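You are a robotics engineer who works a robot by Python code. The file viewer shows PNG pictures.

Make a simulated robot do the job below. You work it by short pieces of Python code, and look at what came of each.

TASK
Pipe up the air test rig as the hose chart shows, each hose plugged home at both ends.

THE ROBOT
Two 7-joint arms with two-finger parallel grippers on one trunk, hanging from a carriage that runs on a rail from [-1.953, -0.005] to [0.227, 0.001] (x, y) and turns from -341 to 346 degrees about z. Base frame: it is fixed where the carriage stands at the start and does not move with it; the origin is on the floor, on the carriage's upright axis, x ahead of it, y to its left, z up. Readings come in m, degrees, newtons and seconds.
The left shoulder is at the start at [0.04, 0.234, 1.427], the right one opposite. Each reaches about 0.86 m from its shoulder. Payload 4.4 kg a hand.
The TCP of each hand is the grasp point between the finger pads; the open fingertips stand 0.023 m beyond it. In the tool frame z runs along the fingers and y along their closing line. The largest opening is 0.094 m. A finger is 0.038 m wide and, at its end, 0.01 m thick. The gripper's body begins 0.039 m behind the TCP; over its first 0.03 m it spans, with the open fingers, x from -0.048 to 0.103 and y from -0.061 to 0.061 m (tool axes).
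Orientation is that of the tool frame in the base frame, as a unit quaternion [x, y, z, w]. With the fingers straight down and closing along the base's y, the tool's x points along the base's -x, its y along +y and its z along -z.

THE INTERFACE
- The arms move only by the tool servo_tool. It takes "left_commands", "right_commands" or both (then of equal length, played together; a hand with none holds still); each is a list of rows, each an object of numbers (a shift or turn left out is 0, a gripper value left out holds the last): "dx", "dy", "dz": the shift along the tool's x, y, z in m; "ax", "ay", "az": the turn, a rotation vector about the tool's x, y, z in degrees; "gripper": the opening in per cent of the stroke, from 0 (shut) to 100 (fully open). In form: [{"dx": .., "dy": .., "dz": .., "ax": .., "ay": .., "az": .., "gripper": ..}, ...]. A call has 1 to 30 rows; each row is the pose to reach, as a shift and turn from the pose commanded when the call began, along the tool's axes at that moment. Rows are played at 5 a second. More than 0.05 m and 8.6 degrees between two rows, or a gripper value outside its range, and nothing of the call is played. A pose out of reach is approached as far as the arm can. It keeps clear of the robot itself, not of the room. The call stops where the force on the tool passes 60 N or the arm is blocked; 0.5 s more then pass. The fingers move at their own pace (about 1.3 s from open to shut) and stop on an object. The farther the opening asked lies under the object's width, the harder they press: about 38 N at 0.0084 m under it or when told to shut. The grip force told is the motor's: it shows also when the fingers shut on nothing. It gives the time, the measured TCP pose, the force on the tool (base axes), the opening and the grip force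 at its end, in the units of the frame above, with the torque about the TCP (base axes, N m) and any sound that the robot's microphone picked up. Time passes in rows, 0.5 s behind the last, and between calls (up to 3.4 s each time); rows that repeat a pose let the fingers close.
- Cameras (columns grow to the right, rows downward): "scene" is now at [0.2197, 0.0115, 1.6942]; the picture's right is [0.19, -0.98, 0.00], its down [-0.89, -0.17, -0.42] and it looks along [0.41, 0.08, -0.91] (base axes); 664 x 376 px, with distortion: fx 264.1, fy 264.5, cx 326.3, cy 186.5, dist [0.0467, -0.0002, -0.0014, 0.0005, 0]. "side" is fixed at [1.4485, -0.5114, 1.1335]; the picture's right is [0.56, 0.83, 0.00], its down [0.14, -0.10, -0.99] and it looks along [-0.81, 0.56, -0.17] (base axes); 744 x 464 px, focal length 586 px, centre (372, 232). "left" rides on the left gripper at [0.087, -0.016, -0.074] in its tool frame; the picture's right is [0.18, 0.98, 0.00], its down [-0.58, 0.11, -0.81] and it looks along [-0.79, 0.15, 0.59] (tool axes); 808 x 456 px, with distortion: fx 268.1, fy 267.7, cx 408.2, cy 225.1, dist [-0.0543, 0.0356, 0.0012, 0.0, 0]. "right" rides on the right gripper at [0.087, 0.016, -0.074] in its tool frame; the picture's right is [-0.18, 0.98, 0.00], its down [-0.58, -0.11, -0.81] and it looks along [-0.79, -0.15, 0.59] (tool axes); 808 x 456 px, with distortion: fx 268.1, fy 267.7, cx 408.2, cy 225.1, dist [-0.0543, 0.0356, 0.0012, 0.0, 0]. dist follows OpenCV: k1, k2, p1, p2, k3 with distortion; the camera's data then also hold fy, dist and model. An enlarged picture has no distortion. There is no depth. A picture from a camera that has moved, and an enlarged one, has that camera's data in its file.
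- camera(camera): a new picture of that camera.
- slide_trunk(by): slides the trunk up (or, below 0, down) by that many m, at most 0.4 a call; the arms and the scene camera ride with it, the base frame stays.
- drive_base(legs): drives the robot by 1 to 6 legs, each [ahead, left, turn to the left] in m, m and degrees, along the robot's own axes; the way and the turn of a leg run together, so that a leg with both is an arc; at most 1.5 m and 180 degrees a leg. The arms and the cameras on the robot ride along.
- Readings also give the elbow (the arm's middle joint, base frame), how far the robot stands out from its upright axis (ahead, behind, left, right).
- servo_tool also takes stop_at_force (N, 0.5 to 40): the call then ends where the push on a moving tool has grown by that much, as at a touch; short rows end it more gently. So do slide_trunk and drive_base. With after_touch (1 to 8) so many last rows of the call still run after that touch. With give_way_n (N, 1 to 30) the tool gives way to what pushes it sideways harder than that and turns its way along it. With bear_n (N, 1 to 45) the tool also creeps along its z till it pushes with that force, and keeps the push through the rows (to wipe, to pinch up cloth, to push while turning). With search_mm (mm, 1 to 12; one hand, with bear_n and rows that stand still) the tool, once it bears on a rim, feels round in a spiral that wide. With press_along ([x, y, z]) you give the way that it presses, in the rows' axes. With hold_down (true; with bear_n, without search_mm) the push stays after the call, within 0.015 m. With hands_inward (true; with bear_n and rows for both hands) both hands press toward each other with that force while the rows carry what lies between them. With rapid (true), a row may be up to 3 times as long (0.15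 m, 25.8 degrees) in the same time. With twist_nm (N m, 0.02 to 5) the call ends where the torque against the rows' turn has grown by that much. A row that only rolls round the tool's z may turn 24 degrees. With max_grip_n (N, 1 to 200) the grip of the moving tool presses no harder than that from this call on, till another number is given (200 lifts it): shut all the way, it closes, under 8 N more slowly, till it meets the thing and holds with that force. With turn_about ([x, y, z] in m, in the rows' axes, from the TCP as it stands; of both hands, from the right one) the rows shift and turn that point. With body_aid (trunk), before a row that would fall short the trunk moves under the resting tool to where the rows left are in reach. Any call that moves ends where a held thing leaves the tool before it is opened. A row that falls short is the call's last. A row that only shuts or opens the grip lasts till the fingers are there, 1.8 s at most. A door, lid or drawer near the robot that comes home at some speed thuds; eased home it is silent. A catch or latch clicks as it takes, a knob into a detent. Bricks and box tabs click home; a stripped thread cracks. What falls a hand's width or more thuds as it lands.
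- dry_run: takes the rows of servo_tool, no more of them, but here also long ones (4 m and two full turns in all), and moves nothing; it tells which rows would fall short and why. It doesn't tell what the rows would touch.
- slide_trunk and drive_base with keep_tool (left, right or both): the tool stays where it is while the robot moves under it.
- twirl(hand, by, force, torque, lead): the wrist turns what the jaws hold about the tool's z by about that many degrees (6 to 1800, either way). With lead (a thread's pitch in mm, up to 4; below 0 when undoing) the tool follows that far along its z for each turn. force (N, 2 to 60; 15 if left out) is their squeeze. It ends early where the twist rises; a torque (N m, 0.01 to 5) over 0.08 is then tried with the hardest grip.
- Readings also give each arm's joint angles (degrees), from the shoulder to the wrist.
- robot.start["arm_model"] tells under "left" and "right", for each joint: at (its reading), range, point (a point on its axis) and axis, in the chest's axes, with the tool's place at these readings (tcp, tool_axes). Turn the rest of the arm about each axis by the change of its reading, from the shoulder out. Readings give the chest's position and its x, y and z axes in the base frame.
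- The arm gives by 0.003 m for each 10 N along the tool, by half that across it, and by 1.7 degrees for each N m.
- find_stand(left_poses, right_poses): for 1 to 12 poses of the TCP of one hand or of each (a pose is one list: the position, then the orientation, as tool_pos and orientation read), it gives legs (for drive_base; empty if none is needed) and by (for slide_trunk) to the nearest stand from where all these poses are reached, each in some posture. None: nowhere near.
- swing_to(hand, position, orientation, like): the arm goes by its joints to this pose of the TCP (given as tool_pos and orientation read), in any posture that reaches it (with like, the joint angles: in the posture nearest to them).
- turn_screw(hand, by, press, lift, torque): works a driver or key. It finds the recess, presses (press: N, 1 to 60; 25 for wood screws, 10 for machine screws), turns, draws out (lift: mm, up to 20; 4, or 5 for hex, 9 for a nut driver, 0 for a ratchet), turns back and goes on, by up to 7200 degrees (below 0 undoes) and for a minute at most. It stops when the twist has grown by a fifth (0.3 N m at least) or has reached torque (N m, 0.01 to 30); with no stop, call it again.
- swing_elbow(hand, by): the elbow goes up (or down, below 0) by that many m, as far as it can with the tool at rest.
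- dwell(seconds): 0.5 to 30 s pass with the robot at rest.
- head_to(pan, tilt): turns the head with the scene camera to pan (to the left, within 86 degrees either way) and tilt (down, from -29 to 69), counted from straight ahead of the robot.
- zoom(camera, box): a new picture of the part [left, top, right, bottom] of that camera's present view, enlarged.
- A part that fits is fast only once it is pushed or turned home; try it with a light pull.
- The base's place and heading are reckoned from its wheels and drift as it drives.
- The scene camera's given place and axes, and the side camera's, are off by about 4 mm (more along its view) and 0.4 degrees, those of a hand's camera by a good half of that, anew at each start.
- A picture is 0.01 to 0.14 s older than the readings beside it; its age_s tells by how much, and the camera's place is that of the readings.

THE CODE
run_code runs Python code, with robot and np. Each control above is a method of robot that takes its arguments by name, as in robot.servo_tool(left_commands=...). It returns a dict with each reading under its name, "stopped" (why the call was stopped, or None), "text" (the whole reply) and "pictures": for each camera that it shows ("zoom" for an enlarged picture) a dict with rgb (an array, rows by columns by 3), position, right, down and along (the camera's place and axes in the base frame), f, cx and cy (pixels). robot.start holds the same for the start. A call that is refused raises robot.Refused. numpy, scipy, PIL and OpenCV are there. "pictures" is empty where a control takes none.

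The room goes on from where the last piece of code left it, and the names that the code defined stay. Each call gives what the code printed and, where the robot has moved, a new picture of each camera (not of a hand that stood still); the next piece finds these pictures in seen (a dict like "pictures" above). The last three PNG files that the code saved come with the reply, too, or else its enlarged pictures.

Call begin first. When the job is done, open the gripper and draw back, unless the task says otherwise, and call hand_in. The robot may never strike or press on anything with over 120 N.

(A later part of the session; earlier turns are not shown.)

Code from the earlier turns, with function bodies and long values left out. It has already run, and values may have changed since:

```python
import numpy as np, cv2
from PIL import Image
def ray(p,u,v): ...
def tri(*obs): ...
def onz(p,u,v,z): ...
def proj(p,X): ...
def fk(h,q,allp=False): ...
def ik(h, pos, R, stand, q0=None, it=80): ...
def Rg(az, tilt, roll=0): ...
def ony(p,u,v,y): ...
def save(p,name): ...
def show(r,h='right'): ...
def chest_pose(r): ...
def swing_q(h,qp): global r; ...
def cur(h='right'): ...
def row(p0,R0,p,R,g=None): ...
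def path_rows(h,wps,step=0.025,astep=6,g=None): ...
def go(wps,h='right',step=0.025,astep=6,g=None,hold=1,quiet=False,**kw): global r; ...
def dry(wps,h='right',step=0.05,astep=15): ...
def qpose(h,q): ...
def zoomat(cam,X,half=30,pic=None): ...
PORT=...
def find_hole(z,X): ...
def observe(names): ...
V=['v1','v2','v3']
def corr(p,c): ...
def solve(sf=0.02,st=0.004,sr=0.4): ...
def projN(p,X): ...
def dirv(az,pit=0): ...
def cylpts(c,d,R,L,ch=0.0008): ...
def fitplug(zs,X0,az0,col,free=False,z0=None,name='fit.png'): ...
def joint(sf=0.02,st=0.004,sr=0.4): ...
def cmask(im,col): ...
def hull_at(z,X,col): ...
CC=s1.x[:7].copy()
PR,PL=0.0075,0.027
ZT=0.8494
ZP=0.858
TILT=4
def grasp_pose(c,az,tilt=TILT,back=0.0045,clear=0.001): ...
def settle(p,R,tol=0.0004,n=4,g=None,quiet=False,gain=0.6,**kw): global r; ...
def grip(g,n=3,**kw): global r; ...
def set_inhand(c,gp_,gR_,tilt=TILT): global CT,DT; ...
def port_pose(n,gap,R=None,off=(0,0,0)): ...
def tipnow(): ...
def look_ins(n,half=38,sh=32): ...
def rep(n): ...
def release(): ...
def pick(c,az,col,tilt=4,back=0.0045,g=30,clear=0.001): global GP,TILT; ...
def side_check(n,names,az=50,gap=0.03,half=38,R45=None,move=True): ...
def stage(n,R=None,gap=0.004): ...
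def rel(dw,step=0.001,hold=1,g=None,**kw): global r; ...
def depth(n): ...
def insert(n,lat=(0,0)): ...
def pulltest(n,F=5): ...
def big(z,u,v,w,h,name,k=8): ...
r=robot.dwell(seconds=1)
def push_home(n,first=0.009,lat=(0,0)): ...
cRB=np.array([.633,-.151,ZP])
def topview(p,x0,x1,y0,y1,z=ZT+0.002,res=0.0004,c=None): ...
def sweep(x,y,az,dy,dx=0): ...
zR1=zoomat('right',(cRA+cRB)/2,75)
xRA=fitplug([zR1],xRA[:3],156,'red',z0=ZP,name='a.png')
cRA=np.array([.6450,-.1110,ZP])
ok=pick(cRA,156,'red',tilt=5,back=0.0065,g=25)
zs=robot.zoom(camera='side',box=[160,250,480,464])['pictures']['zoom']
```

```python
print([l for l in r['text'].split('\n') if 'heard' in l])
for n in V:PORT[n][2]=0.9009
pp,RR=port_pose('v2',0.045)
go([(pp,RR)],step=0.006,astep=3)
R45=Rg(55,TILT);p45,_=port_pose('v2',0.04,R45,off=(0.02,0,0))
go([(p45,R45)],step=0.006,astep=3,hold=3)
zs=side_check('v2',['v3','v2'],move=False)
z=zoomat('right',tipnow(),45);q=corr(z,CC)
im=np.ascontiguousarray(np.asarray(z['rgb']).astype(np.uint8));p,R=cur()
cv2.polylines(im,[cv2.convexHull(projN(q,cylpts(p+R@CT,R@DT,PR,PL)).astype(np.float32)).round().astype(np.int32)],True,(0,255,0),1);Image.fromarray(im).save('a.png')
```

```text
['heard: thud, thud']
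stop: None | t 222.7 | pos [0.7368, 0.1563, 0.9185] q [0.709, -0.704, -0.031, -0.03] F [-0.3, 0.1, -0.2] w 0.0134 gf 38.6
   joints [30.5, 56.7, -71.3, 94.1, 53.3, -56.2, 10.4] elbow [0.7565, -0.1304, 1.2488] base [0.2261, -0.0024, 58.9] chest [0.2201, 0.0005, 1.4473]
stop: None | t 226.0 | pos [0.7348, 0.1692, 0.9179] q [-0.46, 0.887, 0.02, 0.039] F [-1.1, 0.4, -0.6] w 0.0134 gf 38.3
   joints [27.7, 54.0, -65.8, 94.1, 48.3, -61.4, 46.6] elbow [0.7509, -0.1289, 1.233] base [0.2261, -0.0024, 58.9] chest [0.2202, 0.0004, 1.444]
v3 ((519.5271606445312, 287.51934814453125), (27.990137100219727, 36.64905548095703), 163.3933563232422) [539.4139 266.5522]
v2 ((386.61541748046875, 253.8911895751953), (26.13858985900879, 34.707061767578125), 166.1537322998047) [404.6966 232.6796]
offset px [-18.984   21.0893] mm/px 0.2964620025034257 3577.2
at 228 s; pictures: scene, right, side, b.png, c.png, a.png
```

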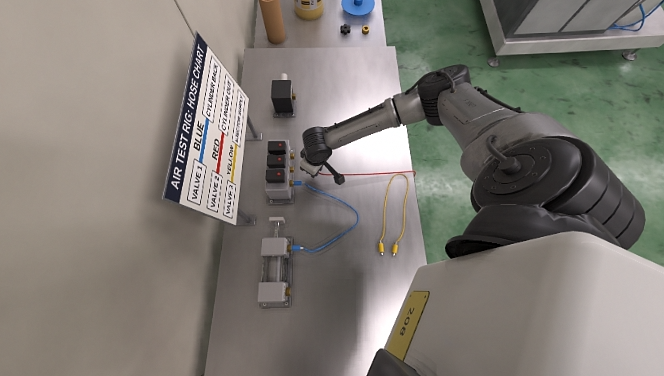

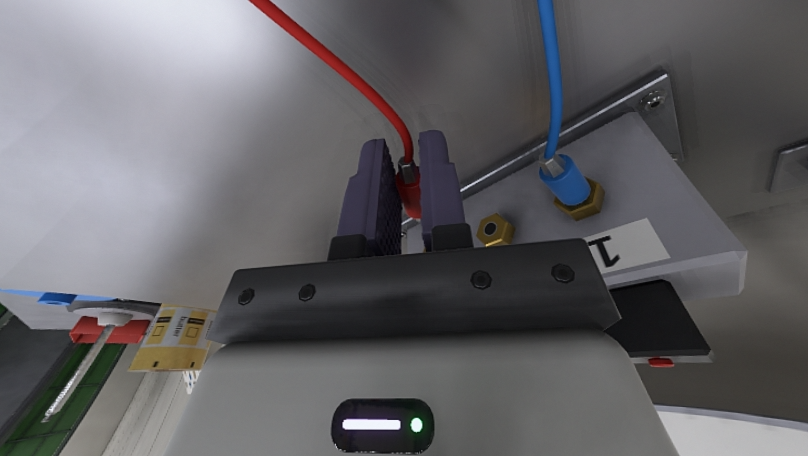

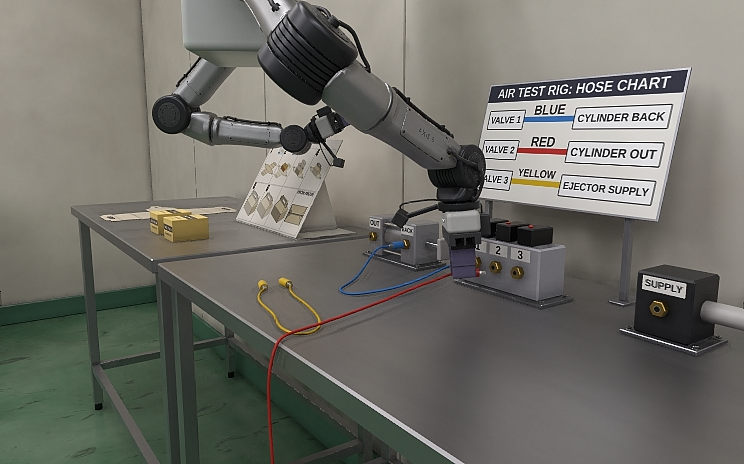

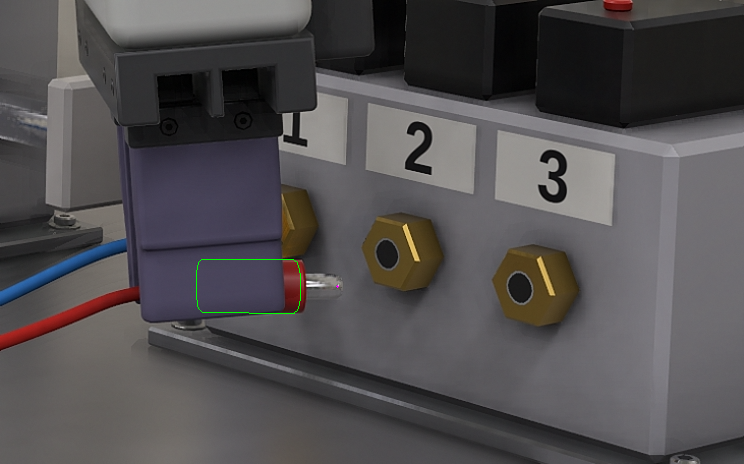

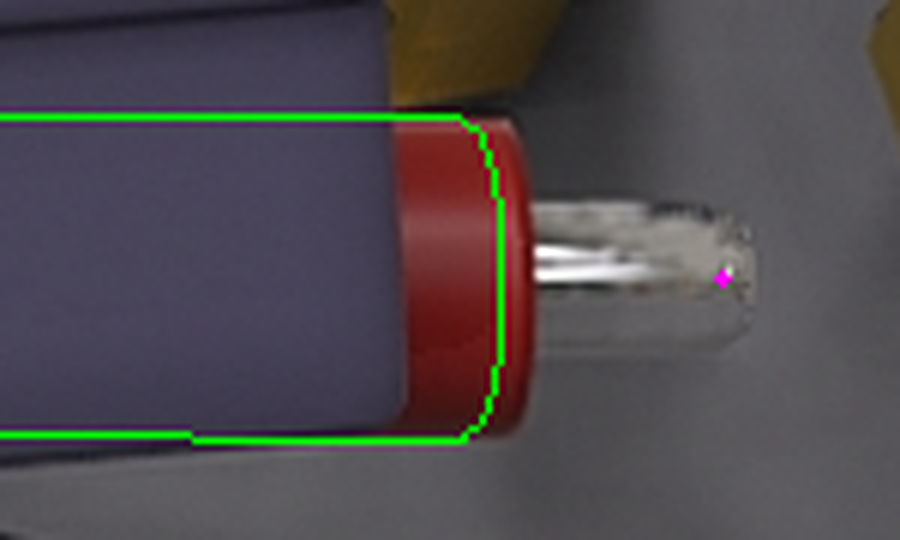

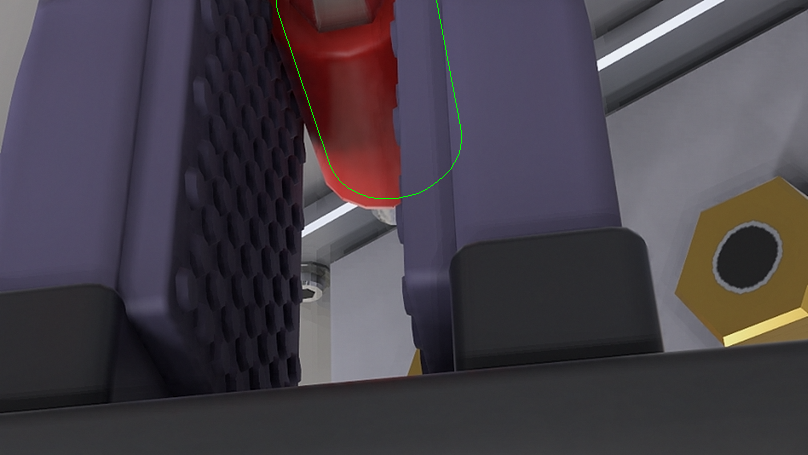

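```python
CT=CT+DT*0.001
pp,RR=port_pose('v2',0.035)
go([(pp,RR)],step=0.006,astep=3)
z,zs=stage('v2',gap=0.003)
u=proj(zs,PORT['v2'])+np.array([-18.5,21.2])*zs['f']/3577
big(zs,u[0],u[1],55,40,'c.png')
```

```text
stop: None | t 234.9 | pos [0.7382, 0.1666, 0.9189] q [-0.705, 0.708, 0.03, 0.032] F [-0.2, -0.1, -0.6] w 0.0133 gf 38.0
   joints [32.2, 56.0, -72.5, 93.4, 53.9, -56.4, 10.9] elbow [0.7621, -0.1235, 1.2524] base [0.2261, -0.0024, 58.9] chest [0.2193, 0.0013, 1.4439]
stop: None | t 238.1 | pos [0.7383, 0.1976, 0.9192] q [-0.705, 0.708, 0.03, 0.031] F [0.3, 0.6, -0.6] w 0.0133 gf 38.5
   joints [34.6, 51.8, -72.0, 89.4, 54.8, -58.7, 9.7] elbow [0.7571, -0.1021, 1.2414] base [0.2261, -0.0024, 58.9] chest [0.2194, 0.0012, 1.4439]
settled [[0.6, 0.0, 0.8], [0.6, 0.1, 0.8]] [-1.5114  0.9135  0.2464] 0.26 F [0.1, 0.2, -0.7]
v2 tip-port mm [-1.3 -2.1  0.2]
at 242 s; pictures: scene, right, side, a.png, b.png, c.png
```

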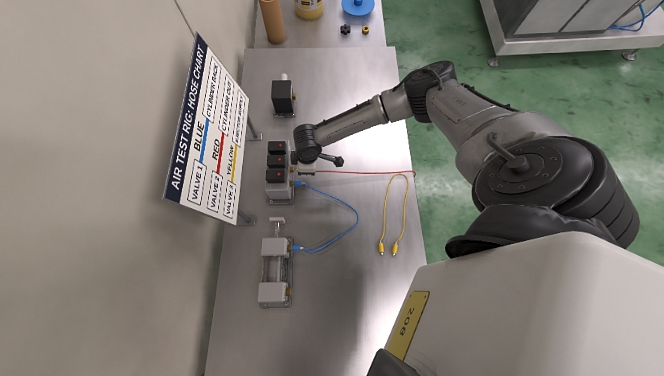

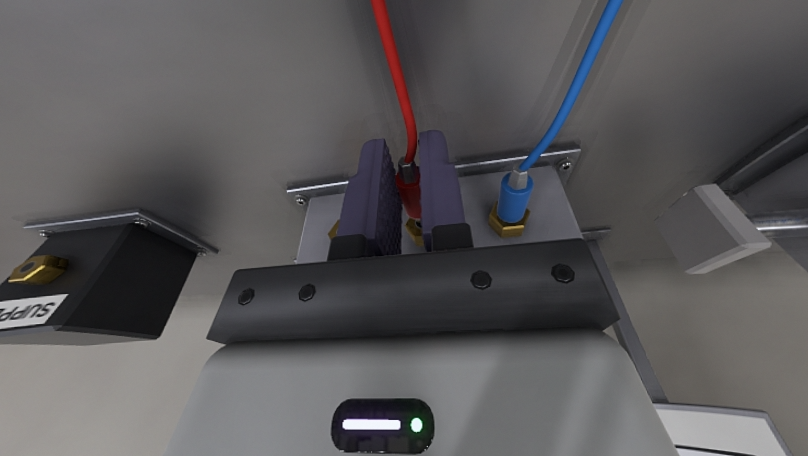

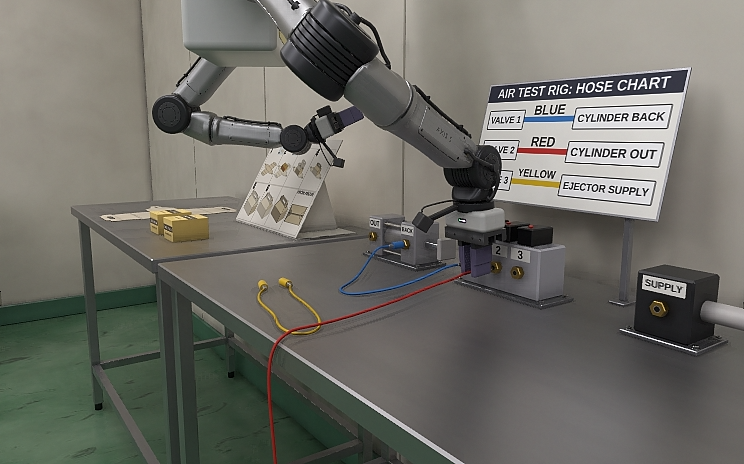

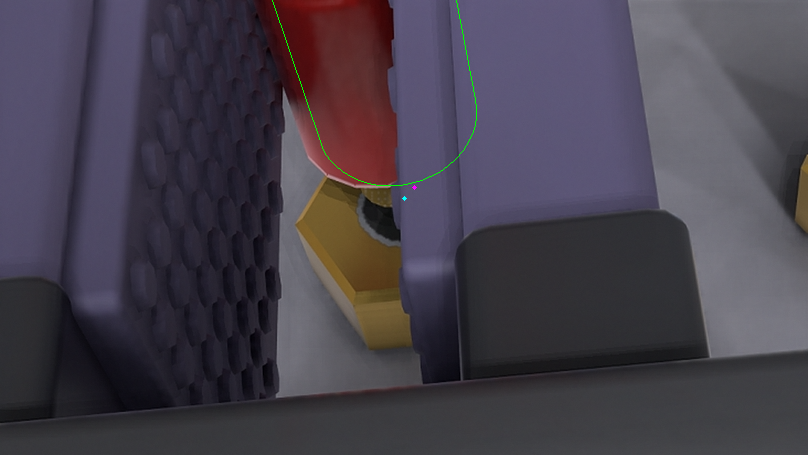

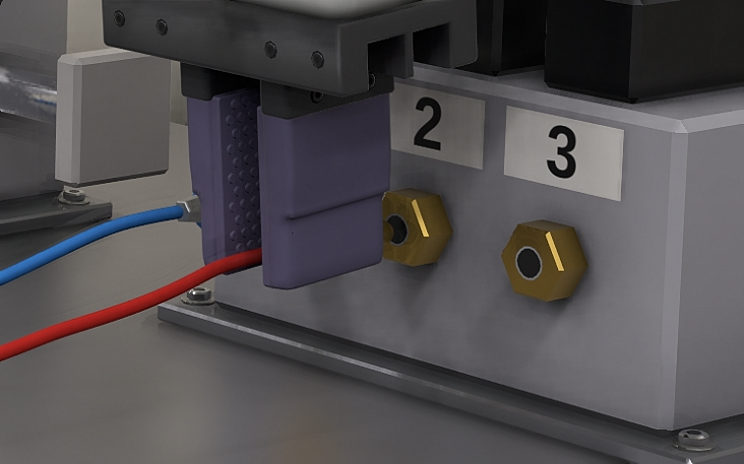

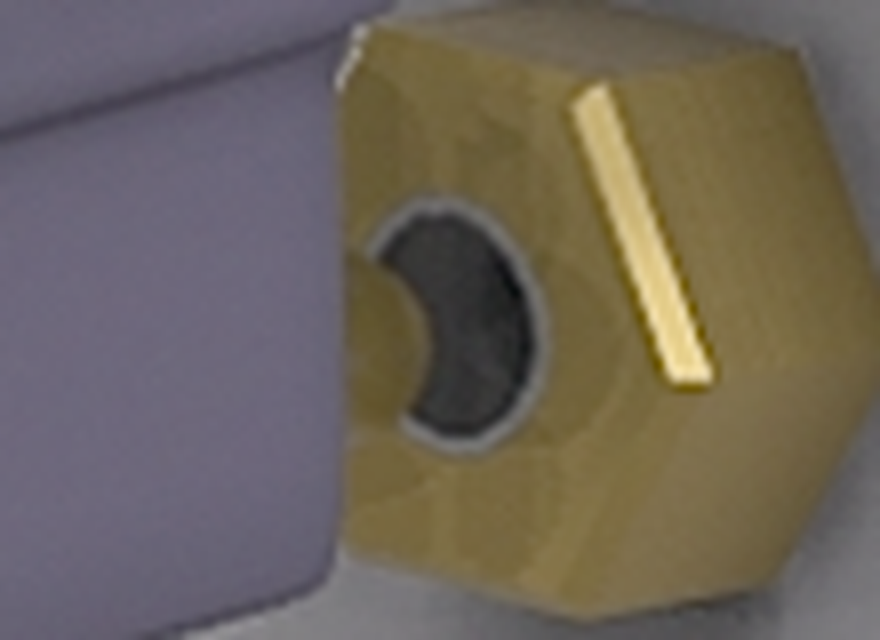

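```python
def insert2(n,lat=(0,0)):
    if lat!=(0,0):rel([lat[0],0,lat[1]],hold=2);rep(n)
    rel([0,0.0055-depth(n),0],step=0.0007,stop_at_force=8,hold=2);rep(n)
    if r['stopped'] and depth(n)<0.003:
        print('on the rim');return False
    return push_home(n)
snap=insert2('v2',(0.0002,0.0002));print('snap',snap)
if snap:print('held',pulltest('v2'))
z,zs=look_ins('v2')
```

```text
stop False F [0.1, -0.04, -0.07] M [-0.01, 0.03, 0.01] w 0.0133 [] v2 tip-port mm [ 0.4 -1.5 -0.7]
  stop False F [-0.7, -3.07, 0.68] M [0.02, 0.03, 0.0] w 0.0133 [] v2 tip-port mm [-0.2  4.5 -1.5]
  stop False F [-1.9, -11.64, 4.84] M [-0.04, 0.06, 0.07] w 0.0135 [] v2 tip-port mm [ 0.5  8.6 -0.7]
  stop False F [-2.47, -13.25, 5.58] M [-0.02, 0.03, 0.09] w 0.0135 [] v2 tip-port mm [ 0.5  9.  -0.6]
  stop False F [-2.47, -15.01, 5.79] M [-0.05, 0.04, 0.09] w 0.0135 [] v2 tip-port mm [-0.6  7.9 -1.5]
  stop False F [-2.28, -13.05, 4.99] M [-0.07, 0.06, 0.09] w 0.0135 ['heard: snap'] v2 tip-port mm [-1.7 13.2  0.2]
snap True
  stop False F [0.09, -4.3, -1.25] M [-0.13, -0.01, 0.01] w 0.0135 [] v2 tip-port mm [-1.7 13.3  0.3]
  stop False F [0.13, -0.27, -0.69] M [-0.04, 0.01, -0.02] w 0.0135 [] v2 tip-port mm [-1.8 13.2  0.2]
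  stop False F [0.92, 4.84, -4.02] M [-0.04, -0.01, -0.02] w 0.0135 [] v2 tip-port mm [-1.8 13.2  0.3]
  stop False F [0.07, 6.85, -2.24] M [0.03, 0.0, 0.04] w 0.0135 [] v2 tip-port mm [-1.7 13.2  0.3]
  stop False F [0.45, 3.96, -0.88] M [0.02, -0.01, 0.01] w 0.0135 [] v2 tip-port mm [-1.8 13.2  0.3]
held True
at 266 s; pictures: scene, right, side, a.png, b.png
```

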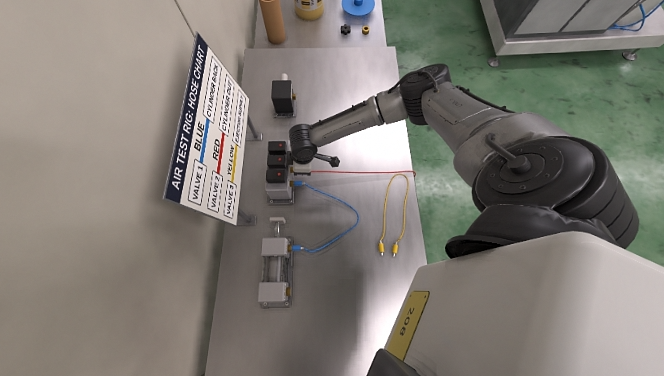

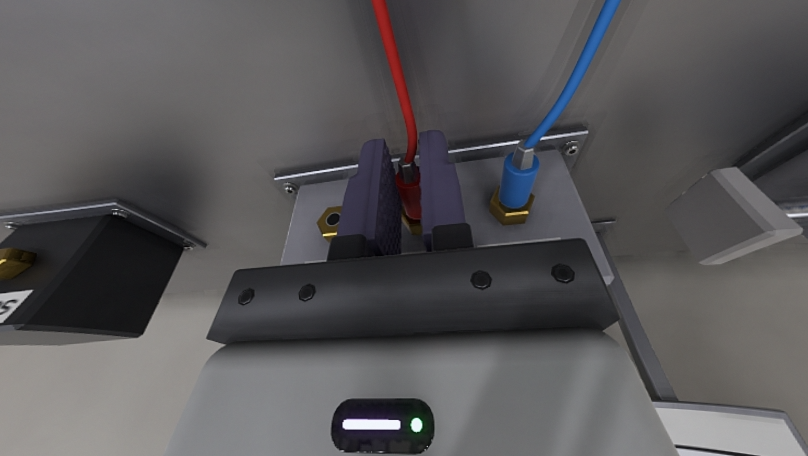

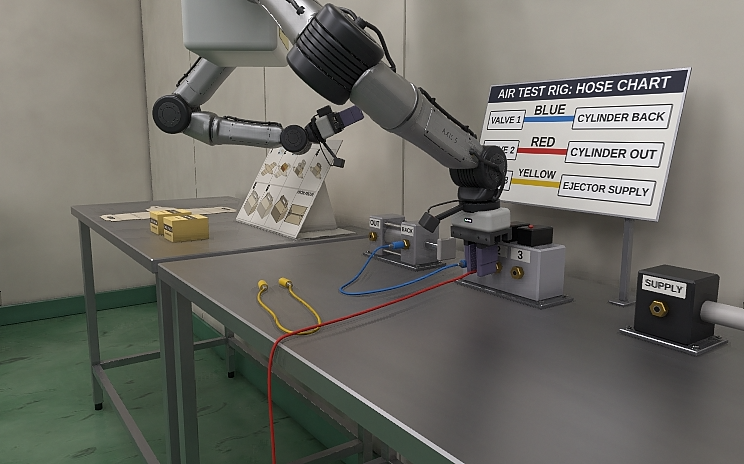

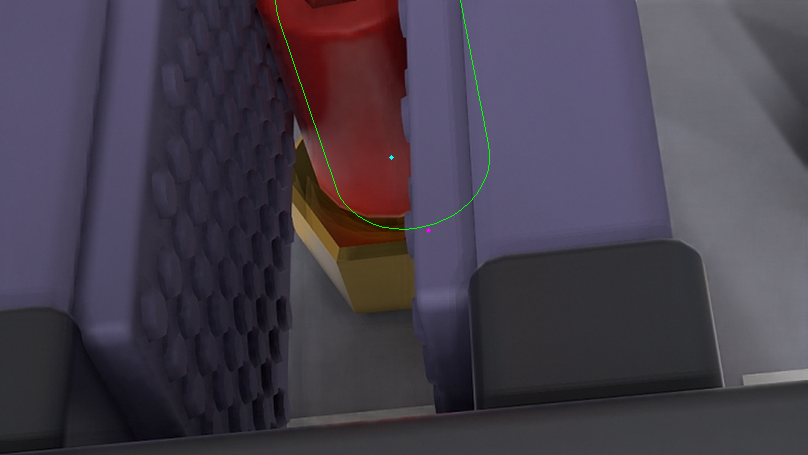

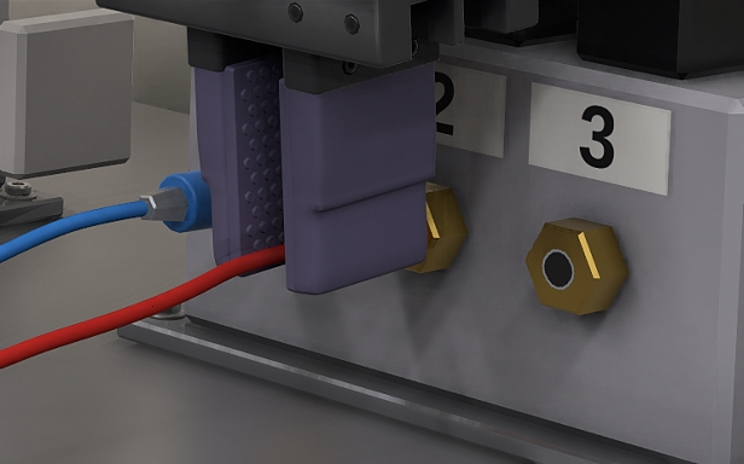

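```python
release()
zs=zoomat('side',PORT['v2']+[0,-.01,0],38);save(zs,'c.png')
W=[([.76,.05,.98],Rg(100,0)),([.78,-.20,.98],Rg(120,-15)),([.78,-.29,.93],Rg(125,-22))]
dry(W);go(W,step=0.025,hold=3,g=60)
pv1=robot.camera(camera='right')['pictures']['right']
```

```text
stop: None | t 267.8 | pos [0.7378, 0.2105, 0.917] q [0.707, -0.706, -0.033, -0.031] F [-0.2, 0.4, 0.6] w 0.0264 gf 0.0
   joints [35.2, 50.2, -71.6, 87.6, 55.2, -59.1, 8.7] elbow [0.7558, -0.0872, 1.2363] base [0.2261, -0.0024, 58.9] chest [0.22, 0.0002, 1.4442]
stop: None | t 269.8 | pos [0.7374, 0.1923, 0.9631] q [0.707, -0.706, -0.033, -0.031] F [-0.2, -0.5, 0.0] w 0.0264 gf 0.1
   joints [35.6, 56.4, -70.1, 97.5, 56.2, -62.7, 11.4] elbow [0.7705, -0.1198, 1.2644] base [0.2261, -0.0024, 58.9] chest [0.22, 0.0003, 1.4442]
every row is in reach
stop: None | t 276.2 | pos [0.7794, -0.2936, 0.9281] q [0.871, -0.453, 0.168, 0.086] F [0.1, -0.5, 0.0] w 0.0562 gf 0.0
   joints [6.5, 88.6, -92.8, 100.1, 21.8, -33.6, 2.5] elbow [0.7633, -0.2767, 1.4034] base [0.2261, -0.0024, 58.9] chest [0.2199, 0.0002, 1.4437]
at 277 s; pictures: scene, right, side, c.png
```

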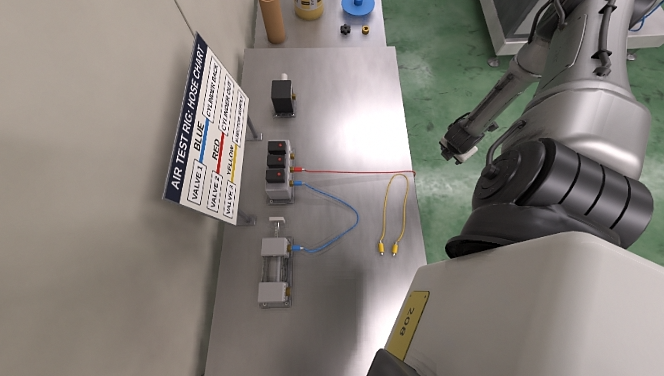

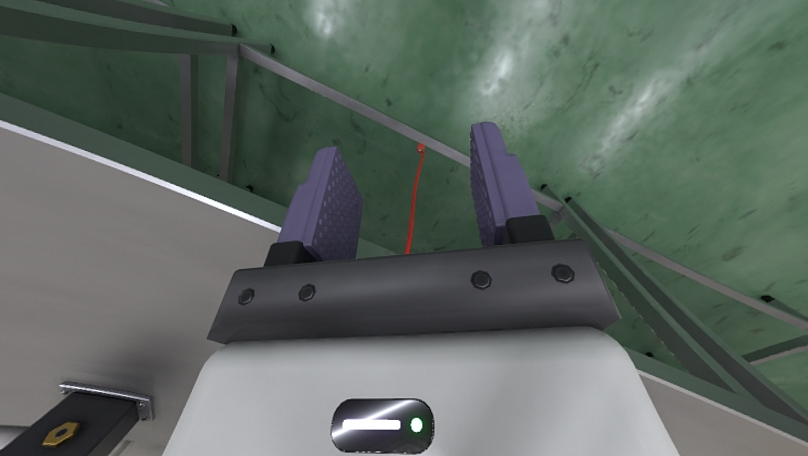

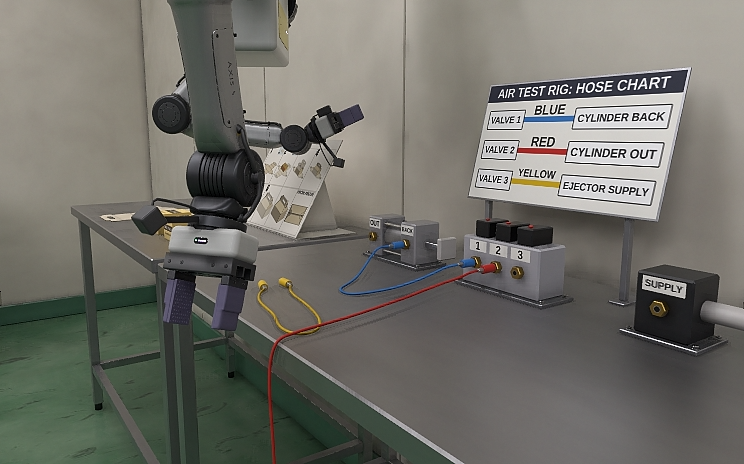

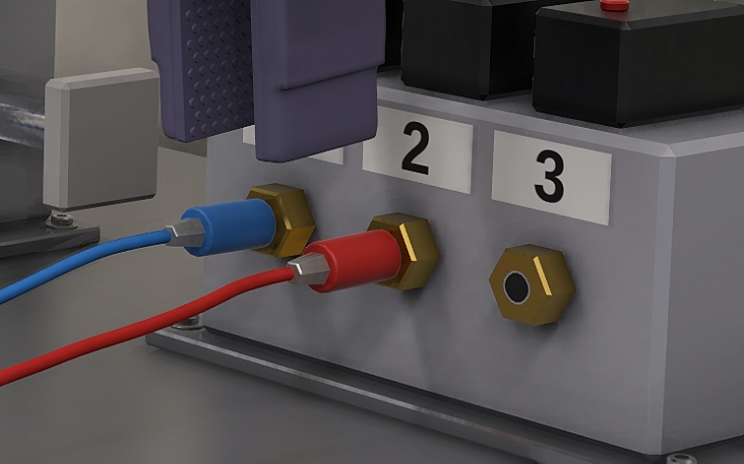

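```python
zv1=robot.zoom(camera='right',box=[353,110,487,186])['pictures']['zoom'];save(zv1,'a.png')
W=[([.78,-.40,.86],Rg(110,-5))]
dry(W);go(W,step=0.025,hold=3,g=100)
pv2=robot.camera(camera='right')['pictures']['right'];save(pv2,'b.png')
```

```text
every row is in reach
stop: None | t 283.5 | pos [0.7797, -0.3969, 0.8611] q [0.818, -0.573, 0.037, 0.029] F [-0.4, 0.5, 0.2] w 0.0934 gf 0.1
   joints [-37.7, 75.3, -52.8, 68.9, -16.8, 5.2, 46.5] elbow [0.7138, -0.3197, 1.3378] base [0.2261, -0.0024, 58.9] chest [0.2199, 0.0002, 1.4437]
at 284 s; pictures: scene, right, side, a.png, b.png
```

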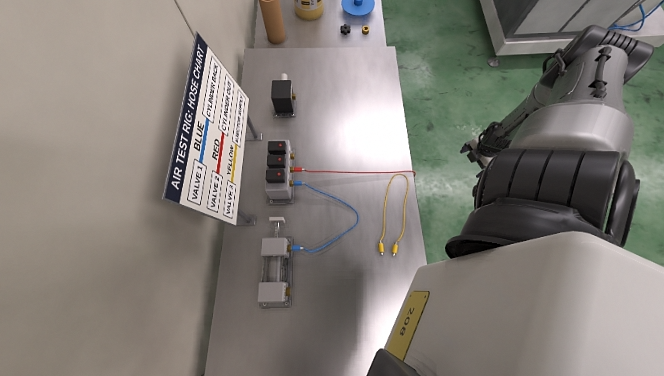

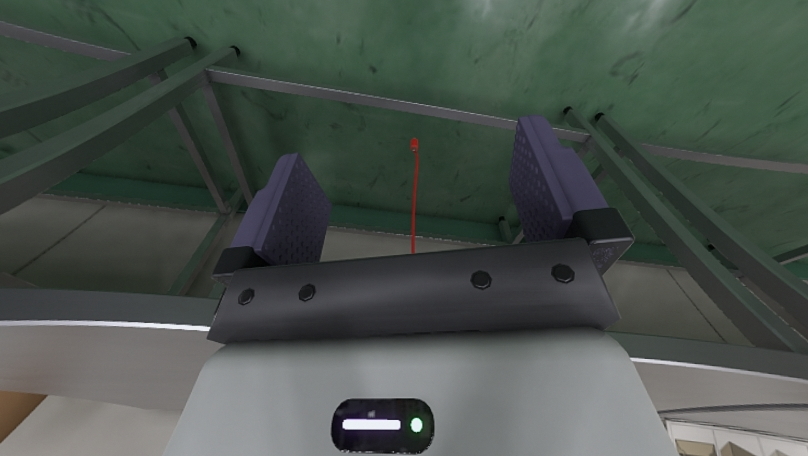

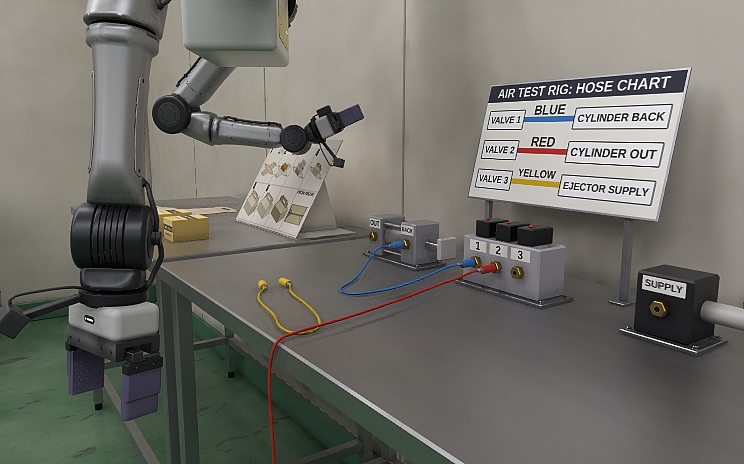

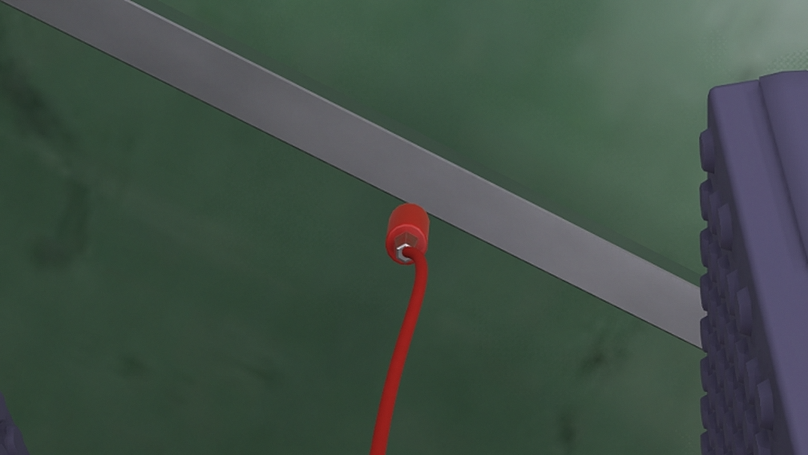

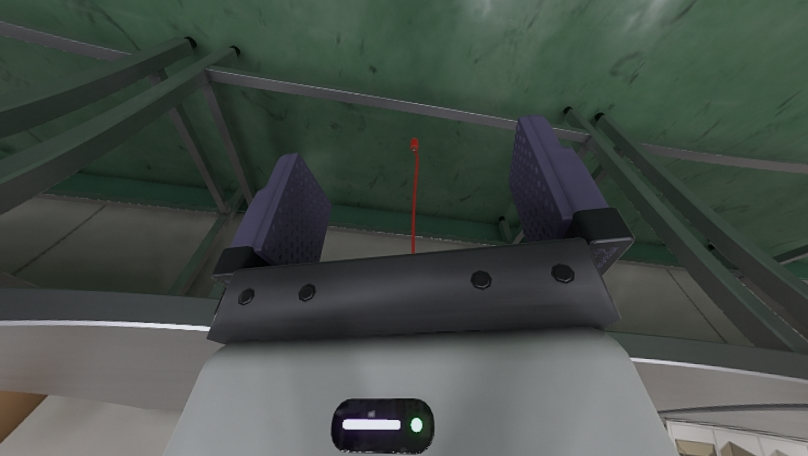

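```python
print('plug',tri((corr(zv1,CC),408,232),(corr(pv2,CC),415,144)))
SC=robot.zoom(camera='scene',box=[290,130,440,260])['pictures']['zoom'];save(SC,'a.png')
SZ=robot.zoom(camera='side',box=[230,250,510,464])['pictures']['zoom'];save(SZ,'b.png')
def red_line(z):
    m=cmask(z['rgb'],'red');out=[]
    for u in range(0,m.shape[1],25):
        v=np.nonzero(m[:,u])[0]
        if len(v):out.append((u,v.mean(),len(v)))
    return out
print(red_line(SC))
for u,v,n in red_line(SC):print(onz(SC,u,v,0.853).round(3),end=' ')
print()
for u,v,n in red_line(SZ):
    o,d=ray(SZ,u+18*SZ['f']/3577,v-21*SZ['f']/3577);print((o+d*(0.735-o[0])/d[0]).round(3),end=' ')
print(r['right_joint angles'])
```

```text
plug (array([ 0.739 , -0.1864,  0.4589]), [0.001, 0.001])
[(125, np.float64(114.5), 2), (175, np.float64(119.5), 2), (200, np.float64(119.5), 2), (225, np.float64(119.5), 2), (250, np.float64(121.0), 3), (275, np.float64(122.0), 3), (300, np.float64(122.5), 2), (325, np.float64(123.5), 2), (350, np.float64(123.0), 3), (375, np.float64(123.0), 3), (400, np.float64(122.5), 2), (425, np.float64(121.5), 2), (450, np.float64(119.0), 3), (475, np.float64(122.5), 4)]
[0.758 0.243 0.853] [0.75  0.182 0.853] [0.749 0.152 0.853] [0.749 0.121 0.853] [0.746 0.091 0.853] [0.744 0.061 0.853] [0.742 0.03  0.853] [ 0.74  -0.     0.853] [ 0.74  -0.03   0.853] [ 0.74  -0.061  0.853] [ 0.739 -0.091  0.853] [ 0.74  -0.122  0.853] [ 0.743 -0.153  0.853] [ 0.737 -0.183  0.853] 
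[ 0.735 -0.175  0.852] [ 0.735 -0.157  0.856] [ 0.735 -0.138  0.858] [ 0.735 -0.12   0.86 ] [ 0.735 -0.1    0.861] [ 0.735 -0.081  0.863] [ 0.735 -0.061  0.864] [ 0.735 -0.04   0.866] [ 0.735 -0.019  0.869] [0.735 0.003 0.871] [0.735 0.025 0.874] [0.735 0.048 0.877] [0.735 0.072 0.881] [0.735 0.096 0.885] [0.735 0.121 0.888] [0.735 0.147 0.891] [0.735 0.173 0.895] [0.735 0.2   0.9  ] [0.735 0.228 0.9  ] [-37.7, 75.3, -52.8, 68.9, -16.8, 5.2, 46.5]
at 288 s; pictures: a.png, b.png
```

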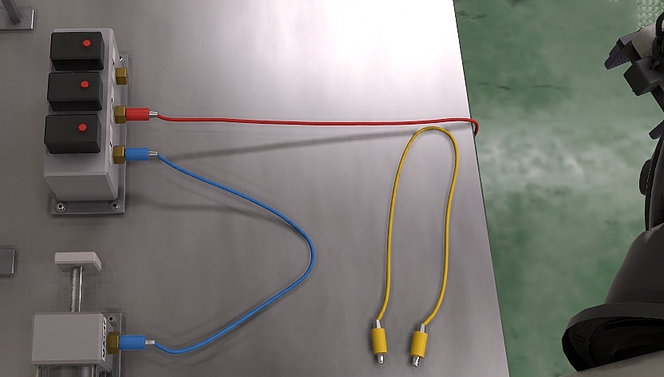

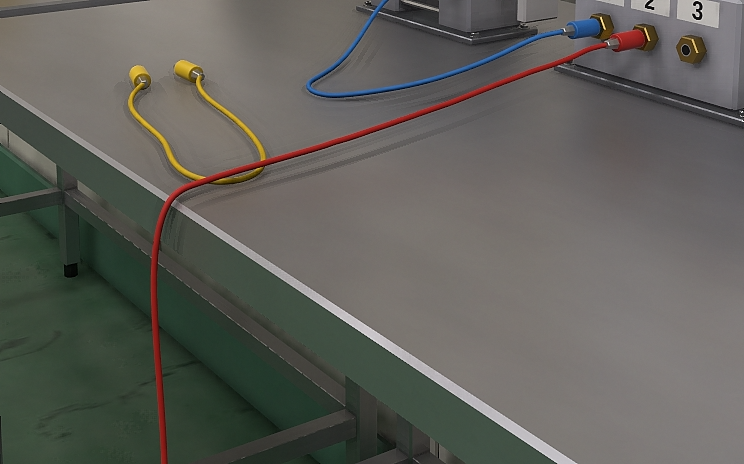

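```python
for st in [(0.221,58.9,1.36),(0.221,58.9,1.31),(0.221,70,1.36),(0.221,70,1.32)]:
    for roll in (0,-10,-15,-20):
        R=Rg(90,5,roll);p=np.array([1.034,.2525,.9])-R@(CT+DT*0.025)
        q,err,mg,el=ik('right',p,R,st,q0=[33,50,-43,44,67,-38,-44])
        print(st,roll,q.round(0),round(err,4),round(mg),el)
W=[([.78,-.30,.95],Rg(115,-15)),([.76,-.12,.98],Rg(110,-10)),([.80,.05,.98],Rg(90,0))]
dry(W);go(W,step=0.025,hold=2,g=100)
```

```text
(0.221, 58.9, 1.36) 0 [ 56.  36. -47.  18.  65. -68. -57.] 0.0131 16 [0.7576 0.0438 1.2026]
(0.221, 58.9, 1.36) -10 [ 51.  41. -50.  32.  61. -62. -45.] 0.0 30 [0.7632 0.0064 1.1879]
(0.221, 58.9, 1.36) -15 [ 48.  43. -51.  40.  56. -59. -38.] 0.0 38 [ 0.7658 -0.015   1.1826]
(0.221, 58.9, 1.36) -20 [ 46.  45. -52.  46.  51. -57. -31.] 0.0 44 [ 0.7666 -0.0298  1.1787]
(0.221, 58.9, 1.31) 0 [ 58.  41. -51.  26.  69. -73. -52.] 0.0 24 [0.773  0.0238 1.1698]
(0.221, 58.9, 1.31) -10 [ 52.  47. -53.  45.  63. -67. -38.] 0.0 43 [ 0.7808 -0.027   1.158 ]
(0.221, 58.9, 1.31) -15 [ 50.  49. -54.  51.  58. -65. -33.] 0.0 49 [ 0.7817 -0.0418  1.1549]
(0.221, 58.9, 1.31) -20 [ 48.  51. -54.  55.  52. -63. -27.] 0.0 52 [ 0.7814 -0.0532  1.1514]
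(0.221, 70, 1.36) 0 [ 41.  54. -43.  34.  76. -67. -50.] 0.0 32 [0.7878 0.0185 1.1965]
(0.221, 70, 1.36) -10 [ 34.  59. -45.  49.  69. -59. -36.] 0.0 47 [ 0.7938 -0.0208  1.1989]
(0.221, 70, 1.36) -15 [ 32.  61. -46.  54.  64. -56. -29.] 0.0 52 [ 0.7954 -0.0327  1.2011]
(0.221, 70, 1.36) -20 [ 31.  62. -47.  59.  57. -54. -22.] 0.0 57 [ 0.7961 -0.0416  1.2024]
(0.221, 70, 1.32) 0 [ 40.  60. -45.  44.  78. -70. -44.] 0.0 42 [ 0.8012 -0.0086  1.1778]
(0.221, 70, 1.32) -10 [ 35.  64. -46.  57.  70. -63. -32.] 0.0 52 [ 0.8046 -0.0388  1.1824]
(0.221, 70, 1.32) -15 [ 33.  66. -47.  61.  65. -60. -26.] 0.0 55 [ 0.8055 -0.0489  1.1846]
(0.221, 70, 1.32) -20 [ 31.  67. -47.  65.  59. -57. -20.] 0.0 58 [ 0.8058 -0.0566  1.1861]
every row is in reach
stop: None | t 297.4 | pos [0.8006, 0.0489, 0.9803] q [0.708, -0.706, 0.0, 0.0] F [0.1, 0.9, 0.5] w 0.0934 gf 0.1
   joints [25.7, 74.8, -66.4, 102.5, 63.9, -56.0, 0.7] elbow [0.7791, -0.2139, 1.3362] base [0.2261, -0.0023, 58.9] chest [0.22, 0.0012, 1.4437]
at 298 s; pictures: scene, right, side
```

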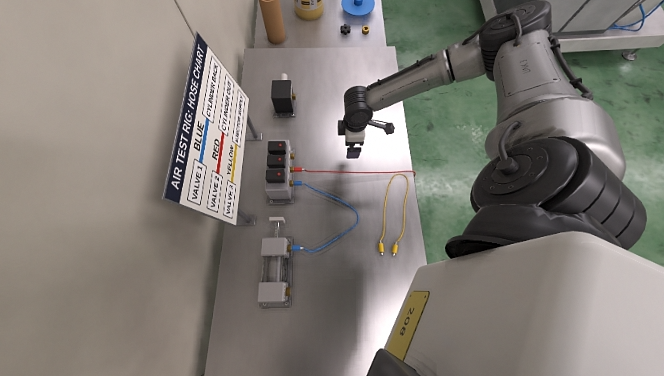

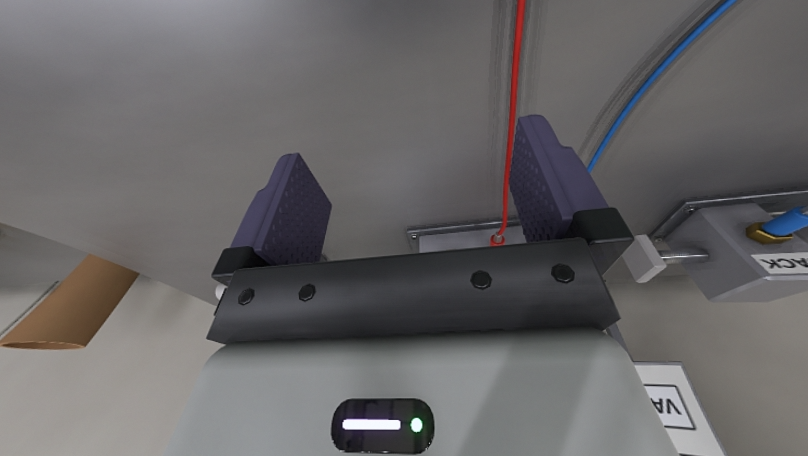

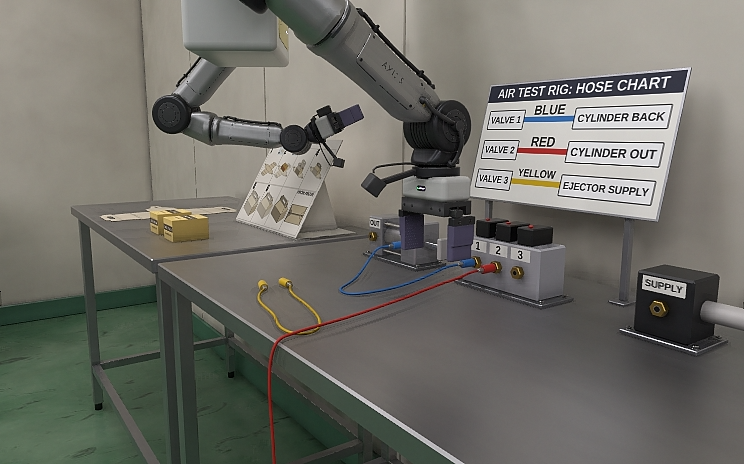

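```python
cYA=onz(SC,379,340,ZP);cYB=onz(SC,418,343,ZP);print(cYA,cYB)
W=[([.62,-.02,.97],Rg(140,-5)),([.47,-.06,.94],Rg(180,-8))]
dry(W);go(W,step=0.025,hold=3,g=30)
zY=zoomat('right',(cYA+cYB)/2,75)
xYA=fitplug([zY],cYA,190,'yellow',z0=ZP,name='a.png')
xYB=fitplug([zY],cYB,165,'yellow',z0=ZP,name='b.png')
```

```text
[ 0.4792 -0.0391  0.858 ] [ 0.4749 -0.0812  0.858 ]
every row is in reach
stop: None | t 305.6 | pos [0.4676, -0.0595, 0.938] q [0.997, -0.002, 0.071, -0.003] F [-0.2, -0.2, 0.4] w 0.0288 gf 0.0
   joints [8.3, 56.6, -94.9, 131.8, 0.1, -81.9, -28.8] elbow [0.7094, -0.2139, 1.2135] base [0.2261, -0.0024, 58.9] chest [0.2199, 0.0011, 1.4441]
yellow [  0.4813  -0.0377   0.858  180.9338  -0.0441] rms mm 0.45
yellow [  0.4768  -0.0815   0.858  163.873   -0.0465] rms mm 0.44
at 306 s; pictures: scene, right, side, a.png, b.png
```

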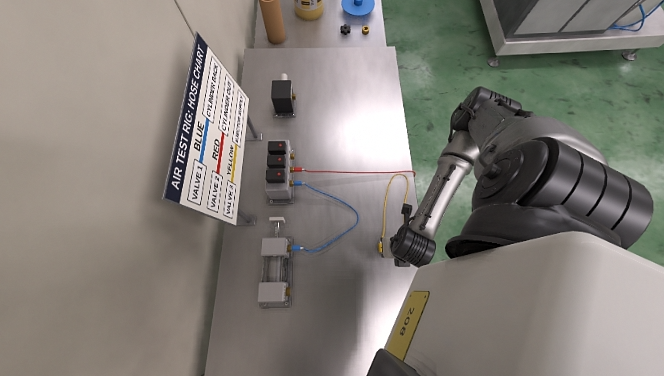

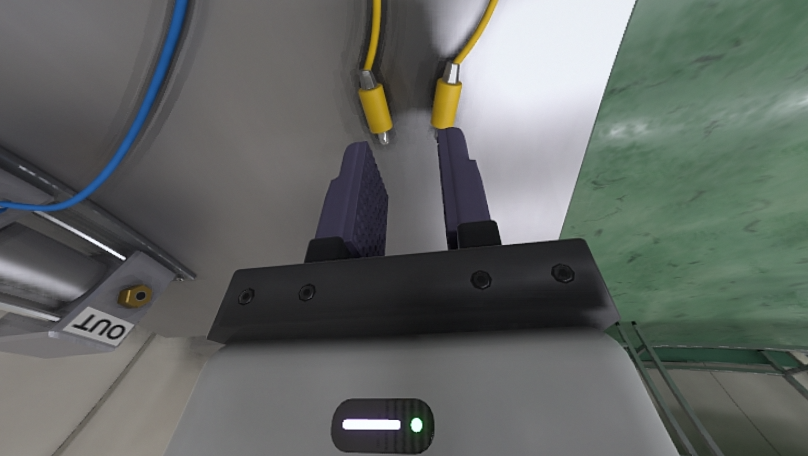

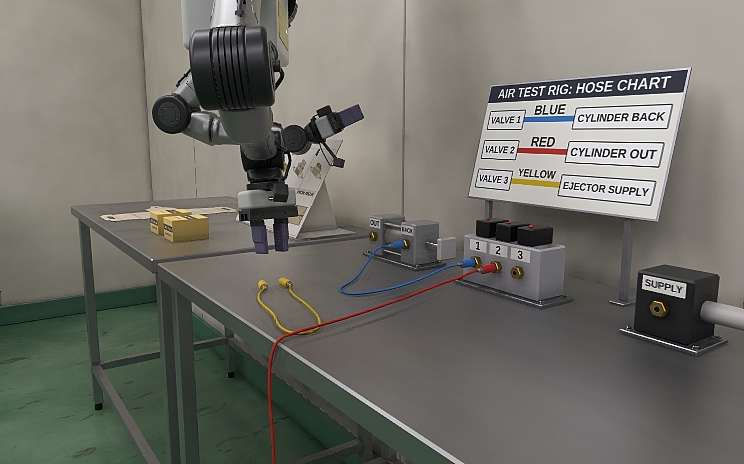

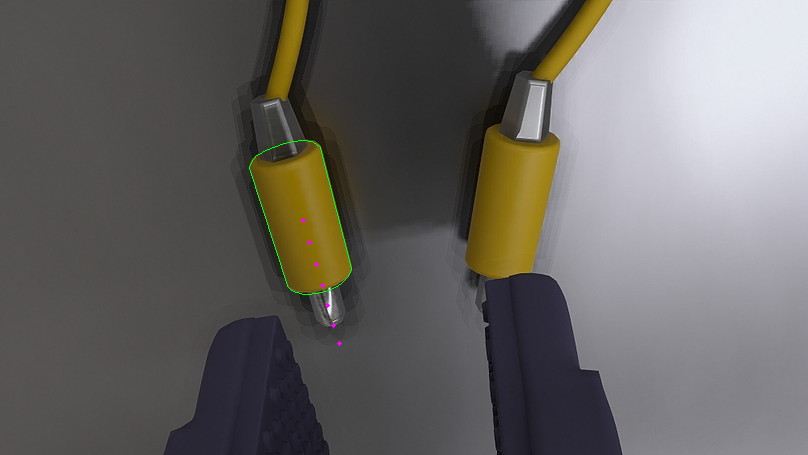

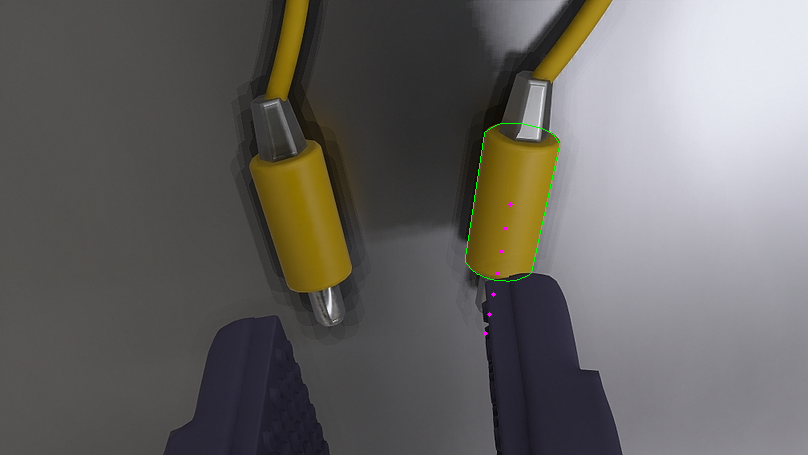

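```python
def heard():return [l for l in r['text'].split('\n') if 'heard' in l]
ok=pick(xYA[:3],xYA[3],'yellow',tilt=5,back=0.006,g=28)
print(ok)
if ok:
    p,R=cur()
    go([(p+[0,0,.04],R)],step=0.008)
    W=[([.52,.02,.97],Rg(145,TILT)),([.62,.06,1.0],Rg(110,TILT)),([.74,.08,1.0],Rg(90,TILT))]
    dry(W);go(W,step=0.012,astep=4);print(heard())
zs=robot.zoom(camera='side',box=[230,220,510,400])['pictures']['zoom'];save(zs,'c.png')
```

```text
stop: None | t 311.9 | pos [0.4943, -0.0376, 0.9006] q [0.999, 0.008, -0.041, 0.003] F [0.5, 0.6, -0.1] w 0.0268 gf 0.0
   joints [14.1, 59.6, -93.1, 122.8, 16.4, -59.7, -38.2] elbow [0.7316, -0.2017, 1.2332] base [0.2261, -0.0024, 58.9] chest [0.22, 0.0011, 1.4441]
yellow [  0.4791  -0.0376   0.858  181.3469   0.0246] rms mm 0.27
stop: None | t 315.7 | pos [0.4966, -0.0366, 0.8746] q [0.999, 0.009, -0.047, -0.002] F [1.1, 0.3, 0.8] w 0.0268 gf 0.1
   joints [13.4, 57.7, -93.1, 117.8, 16.1, -56.0, -38.8] elbow [0.7242, -0.1964, 1.2234] base [0.2261, -0.0024, 58.9] chest [0.22, 0.0011, 1.4441]
settled [[3.0, 0.8, -0.4], [1.3, -0.2, -0.4]] [-0.4424  1.3437  1.1316] 0.32 F [-0.3, -0.2, -0.1]
stop: None | t 319.4 | pos [0.4937, -0.0362, 0.8761] q [0.999, 0.009, -0.043, 0.003] F [-1.0, 0.3, -0.3] w 0.0134 gf 38.3
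   joints [13.3, 57.3, -93.1, 117.9, 15.9, -57.1, -38.5] elbow [0.7259, -0.1982, 1.22] base [0.2261, -0.0024, 58.9] chest [0.22, 0.0011, 1.4441]
in hand [-0.0119  0.      0.0195] [-0.9962  0.      0.0872]
True
stop: None | t 321.0 | pos [0.4924, -0.0366, 0.9141] q [0.999, 0.009, -0.043, 0.004] F [0.8, -0.1, -0.4] w 0.0134 gf 38.3
   joints [14.0, 60.6, -92.6, 125.7, 16.5, -61.6, -38.1] elbow [0.7349, -0.2049, 1.238] base [0.2261, -0.0024, 58.9] chest [0.2199, 0.0011, 1.4441]
every row is in reach
stop: None | t 328.0 | pos [0.7414, 0.0778, 1.0002] q [-0.706, 0.707, 0.031, 0.032] F [0.0, -0.1, 0.4] w 0.0134 gf 38.1
   joints [22.1, 73.7, -62.7, 113.4, 55.5, -57.5, 13.0] elbow [0.7736, -0.213, 1.3287] base [0.2261, -0.0024, 58.9] chest [0.2201, 0.0011, 1.4432]
[]
at 328 s; pictures: scene, right, side, a.png, b.png, c.png
```

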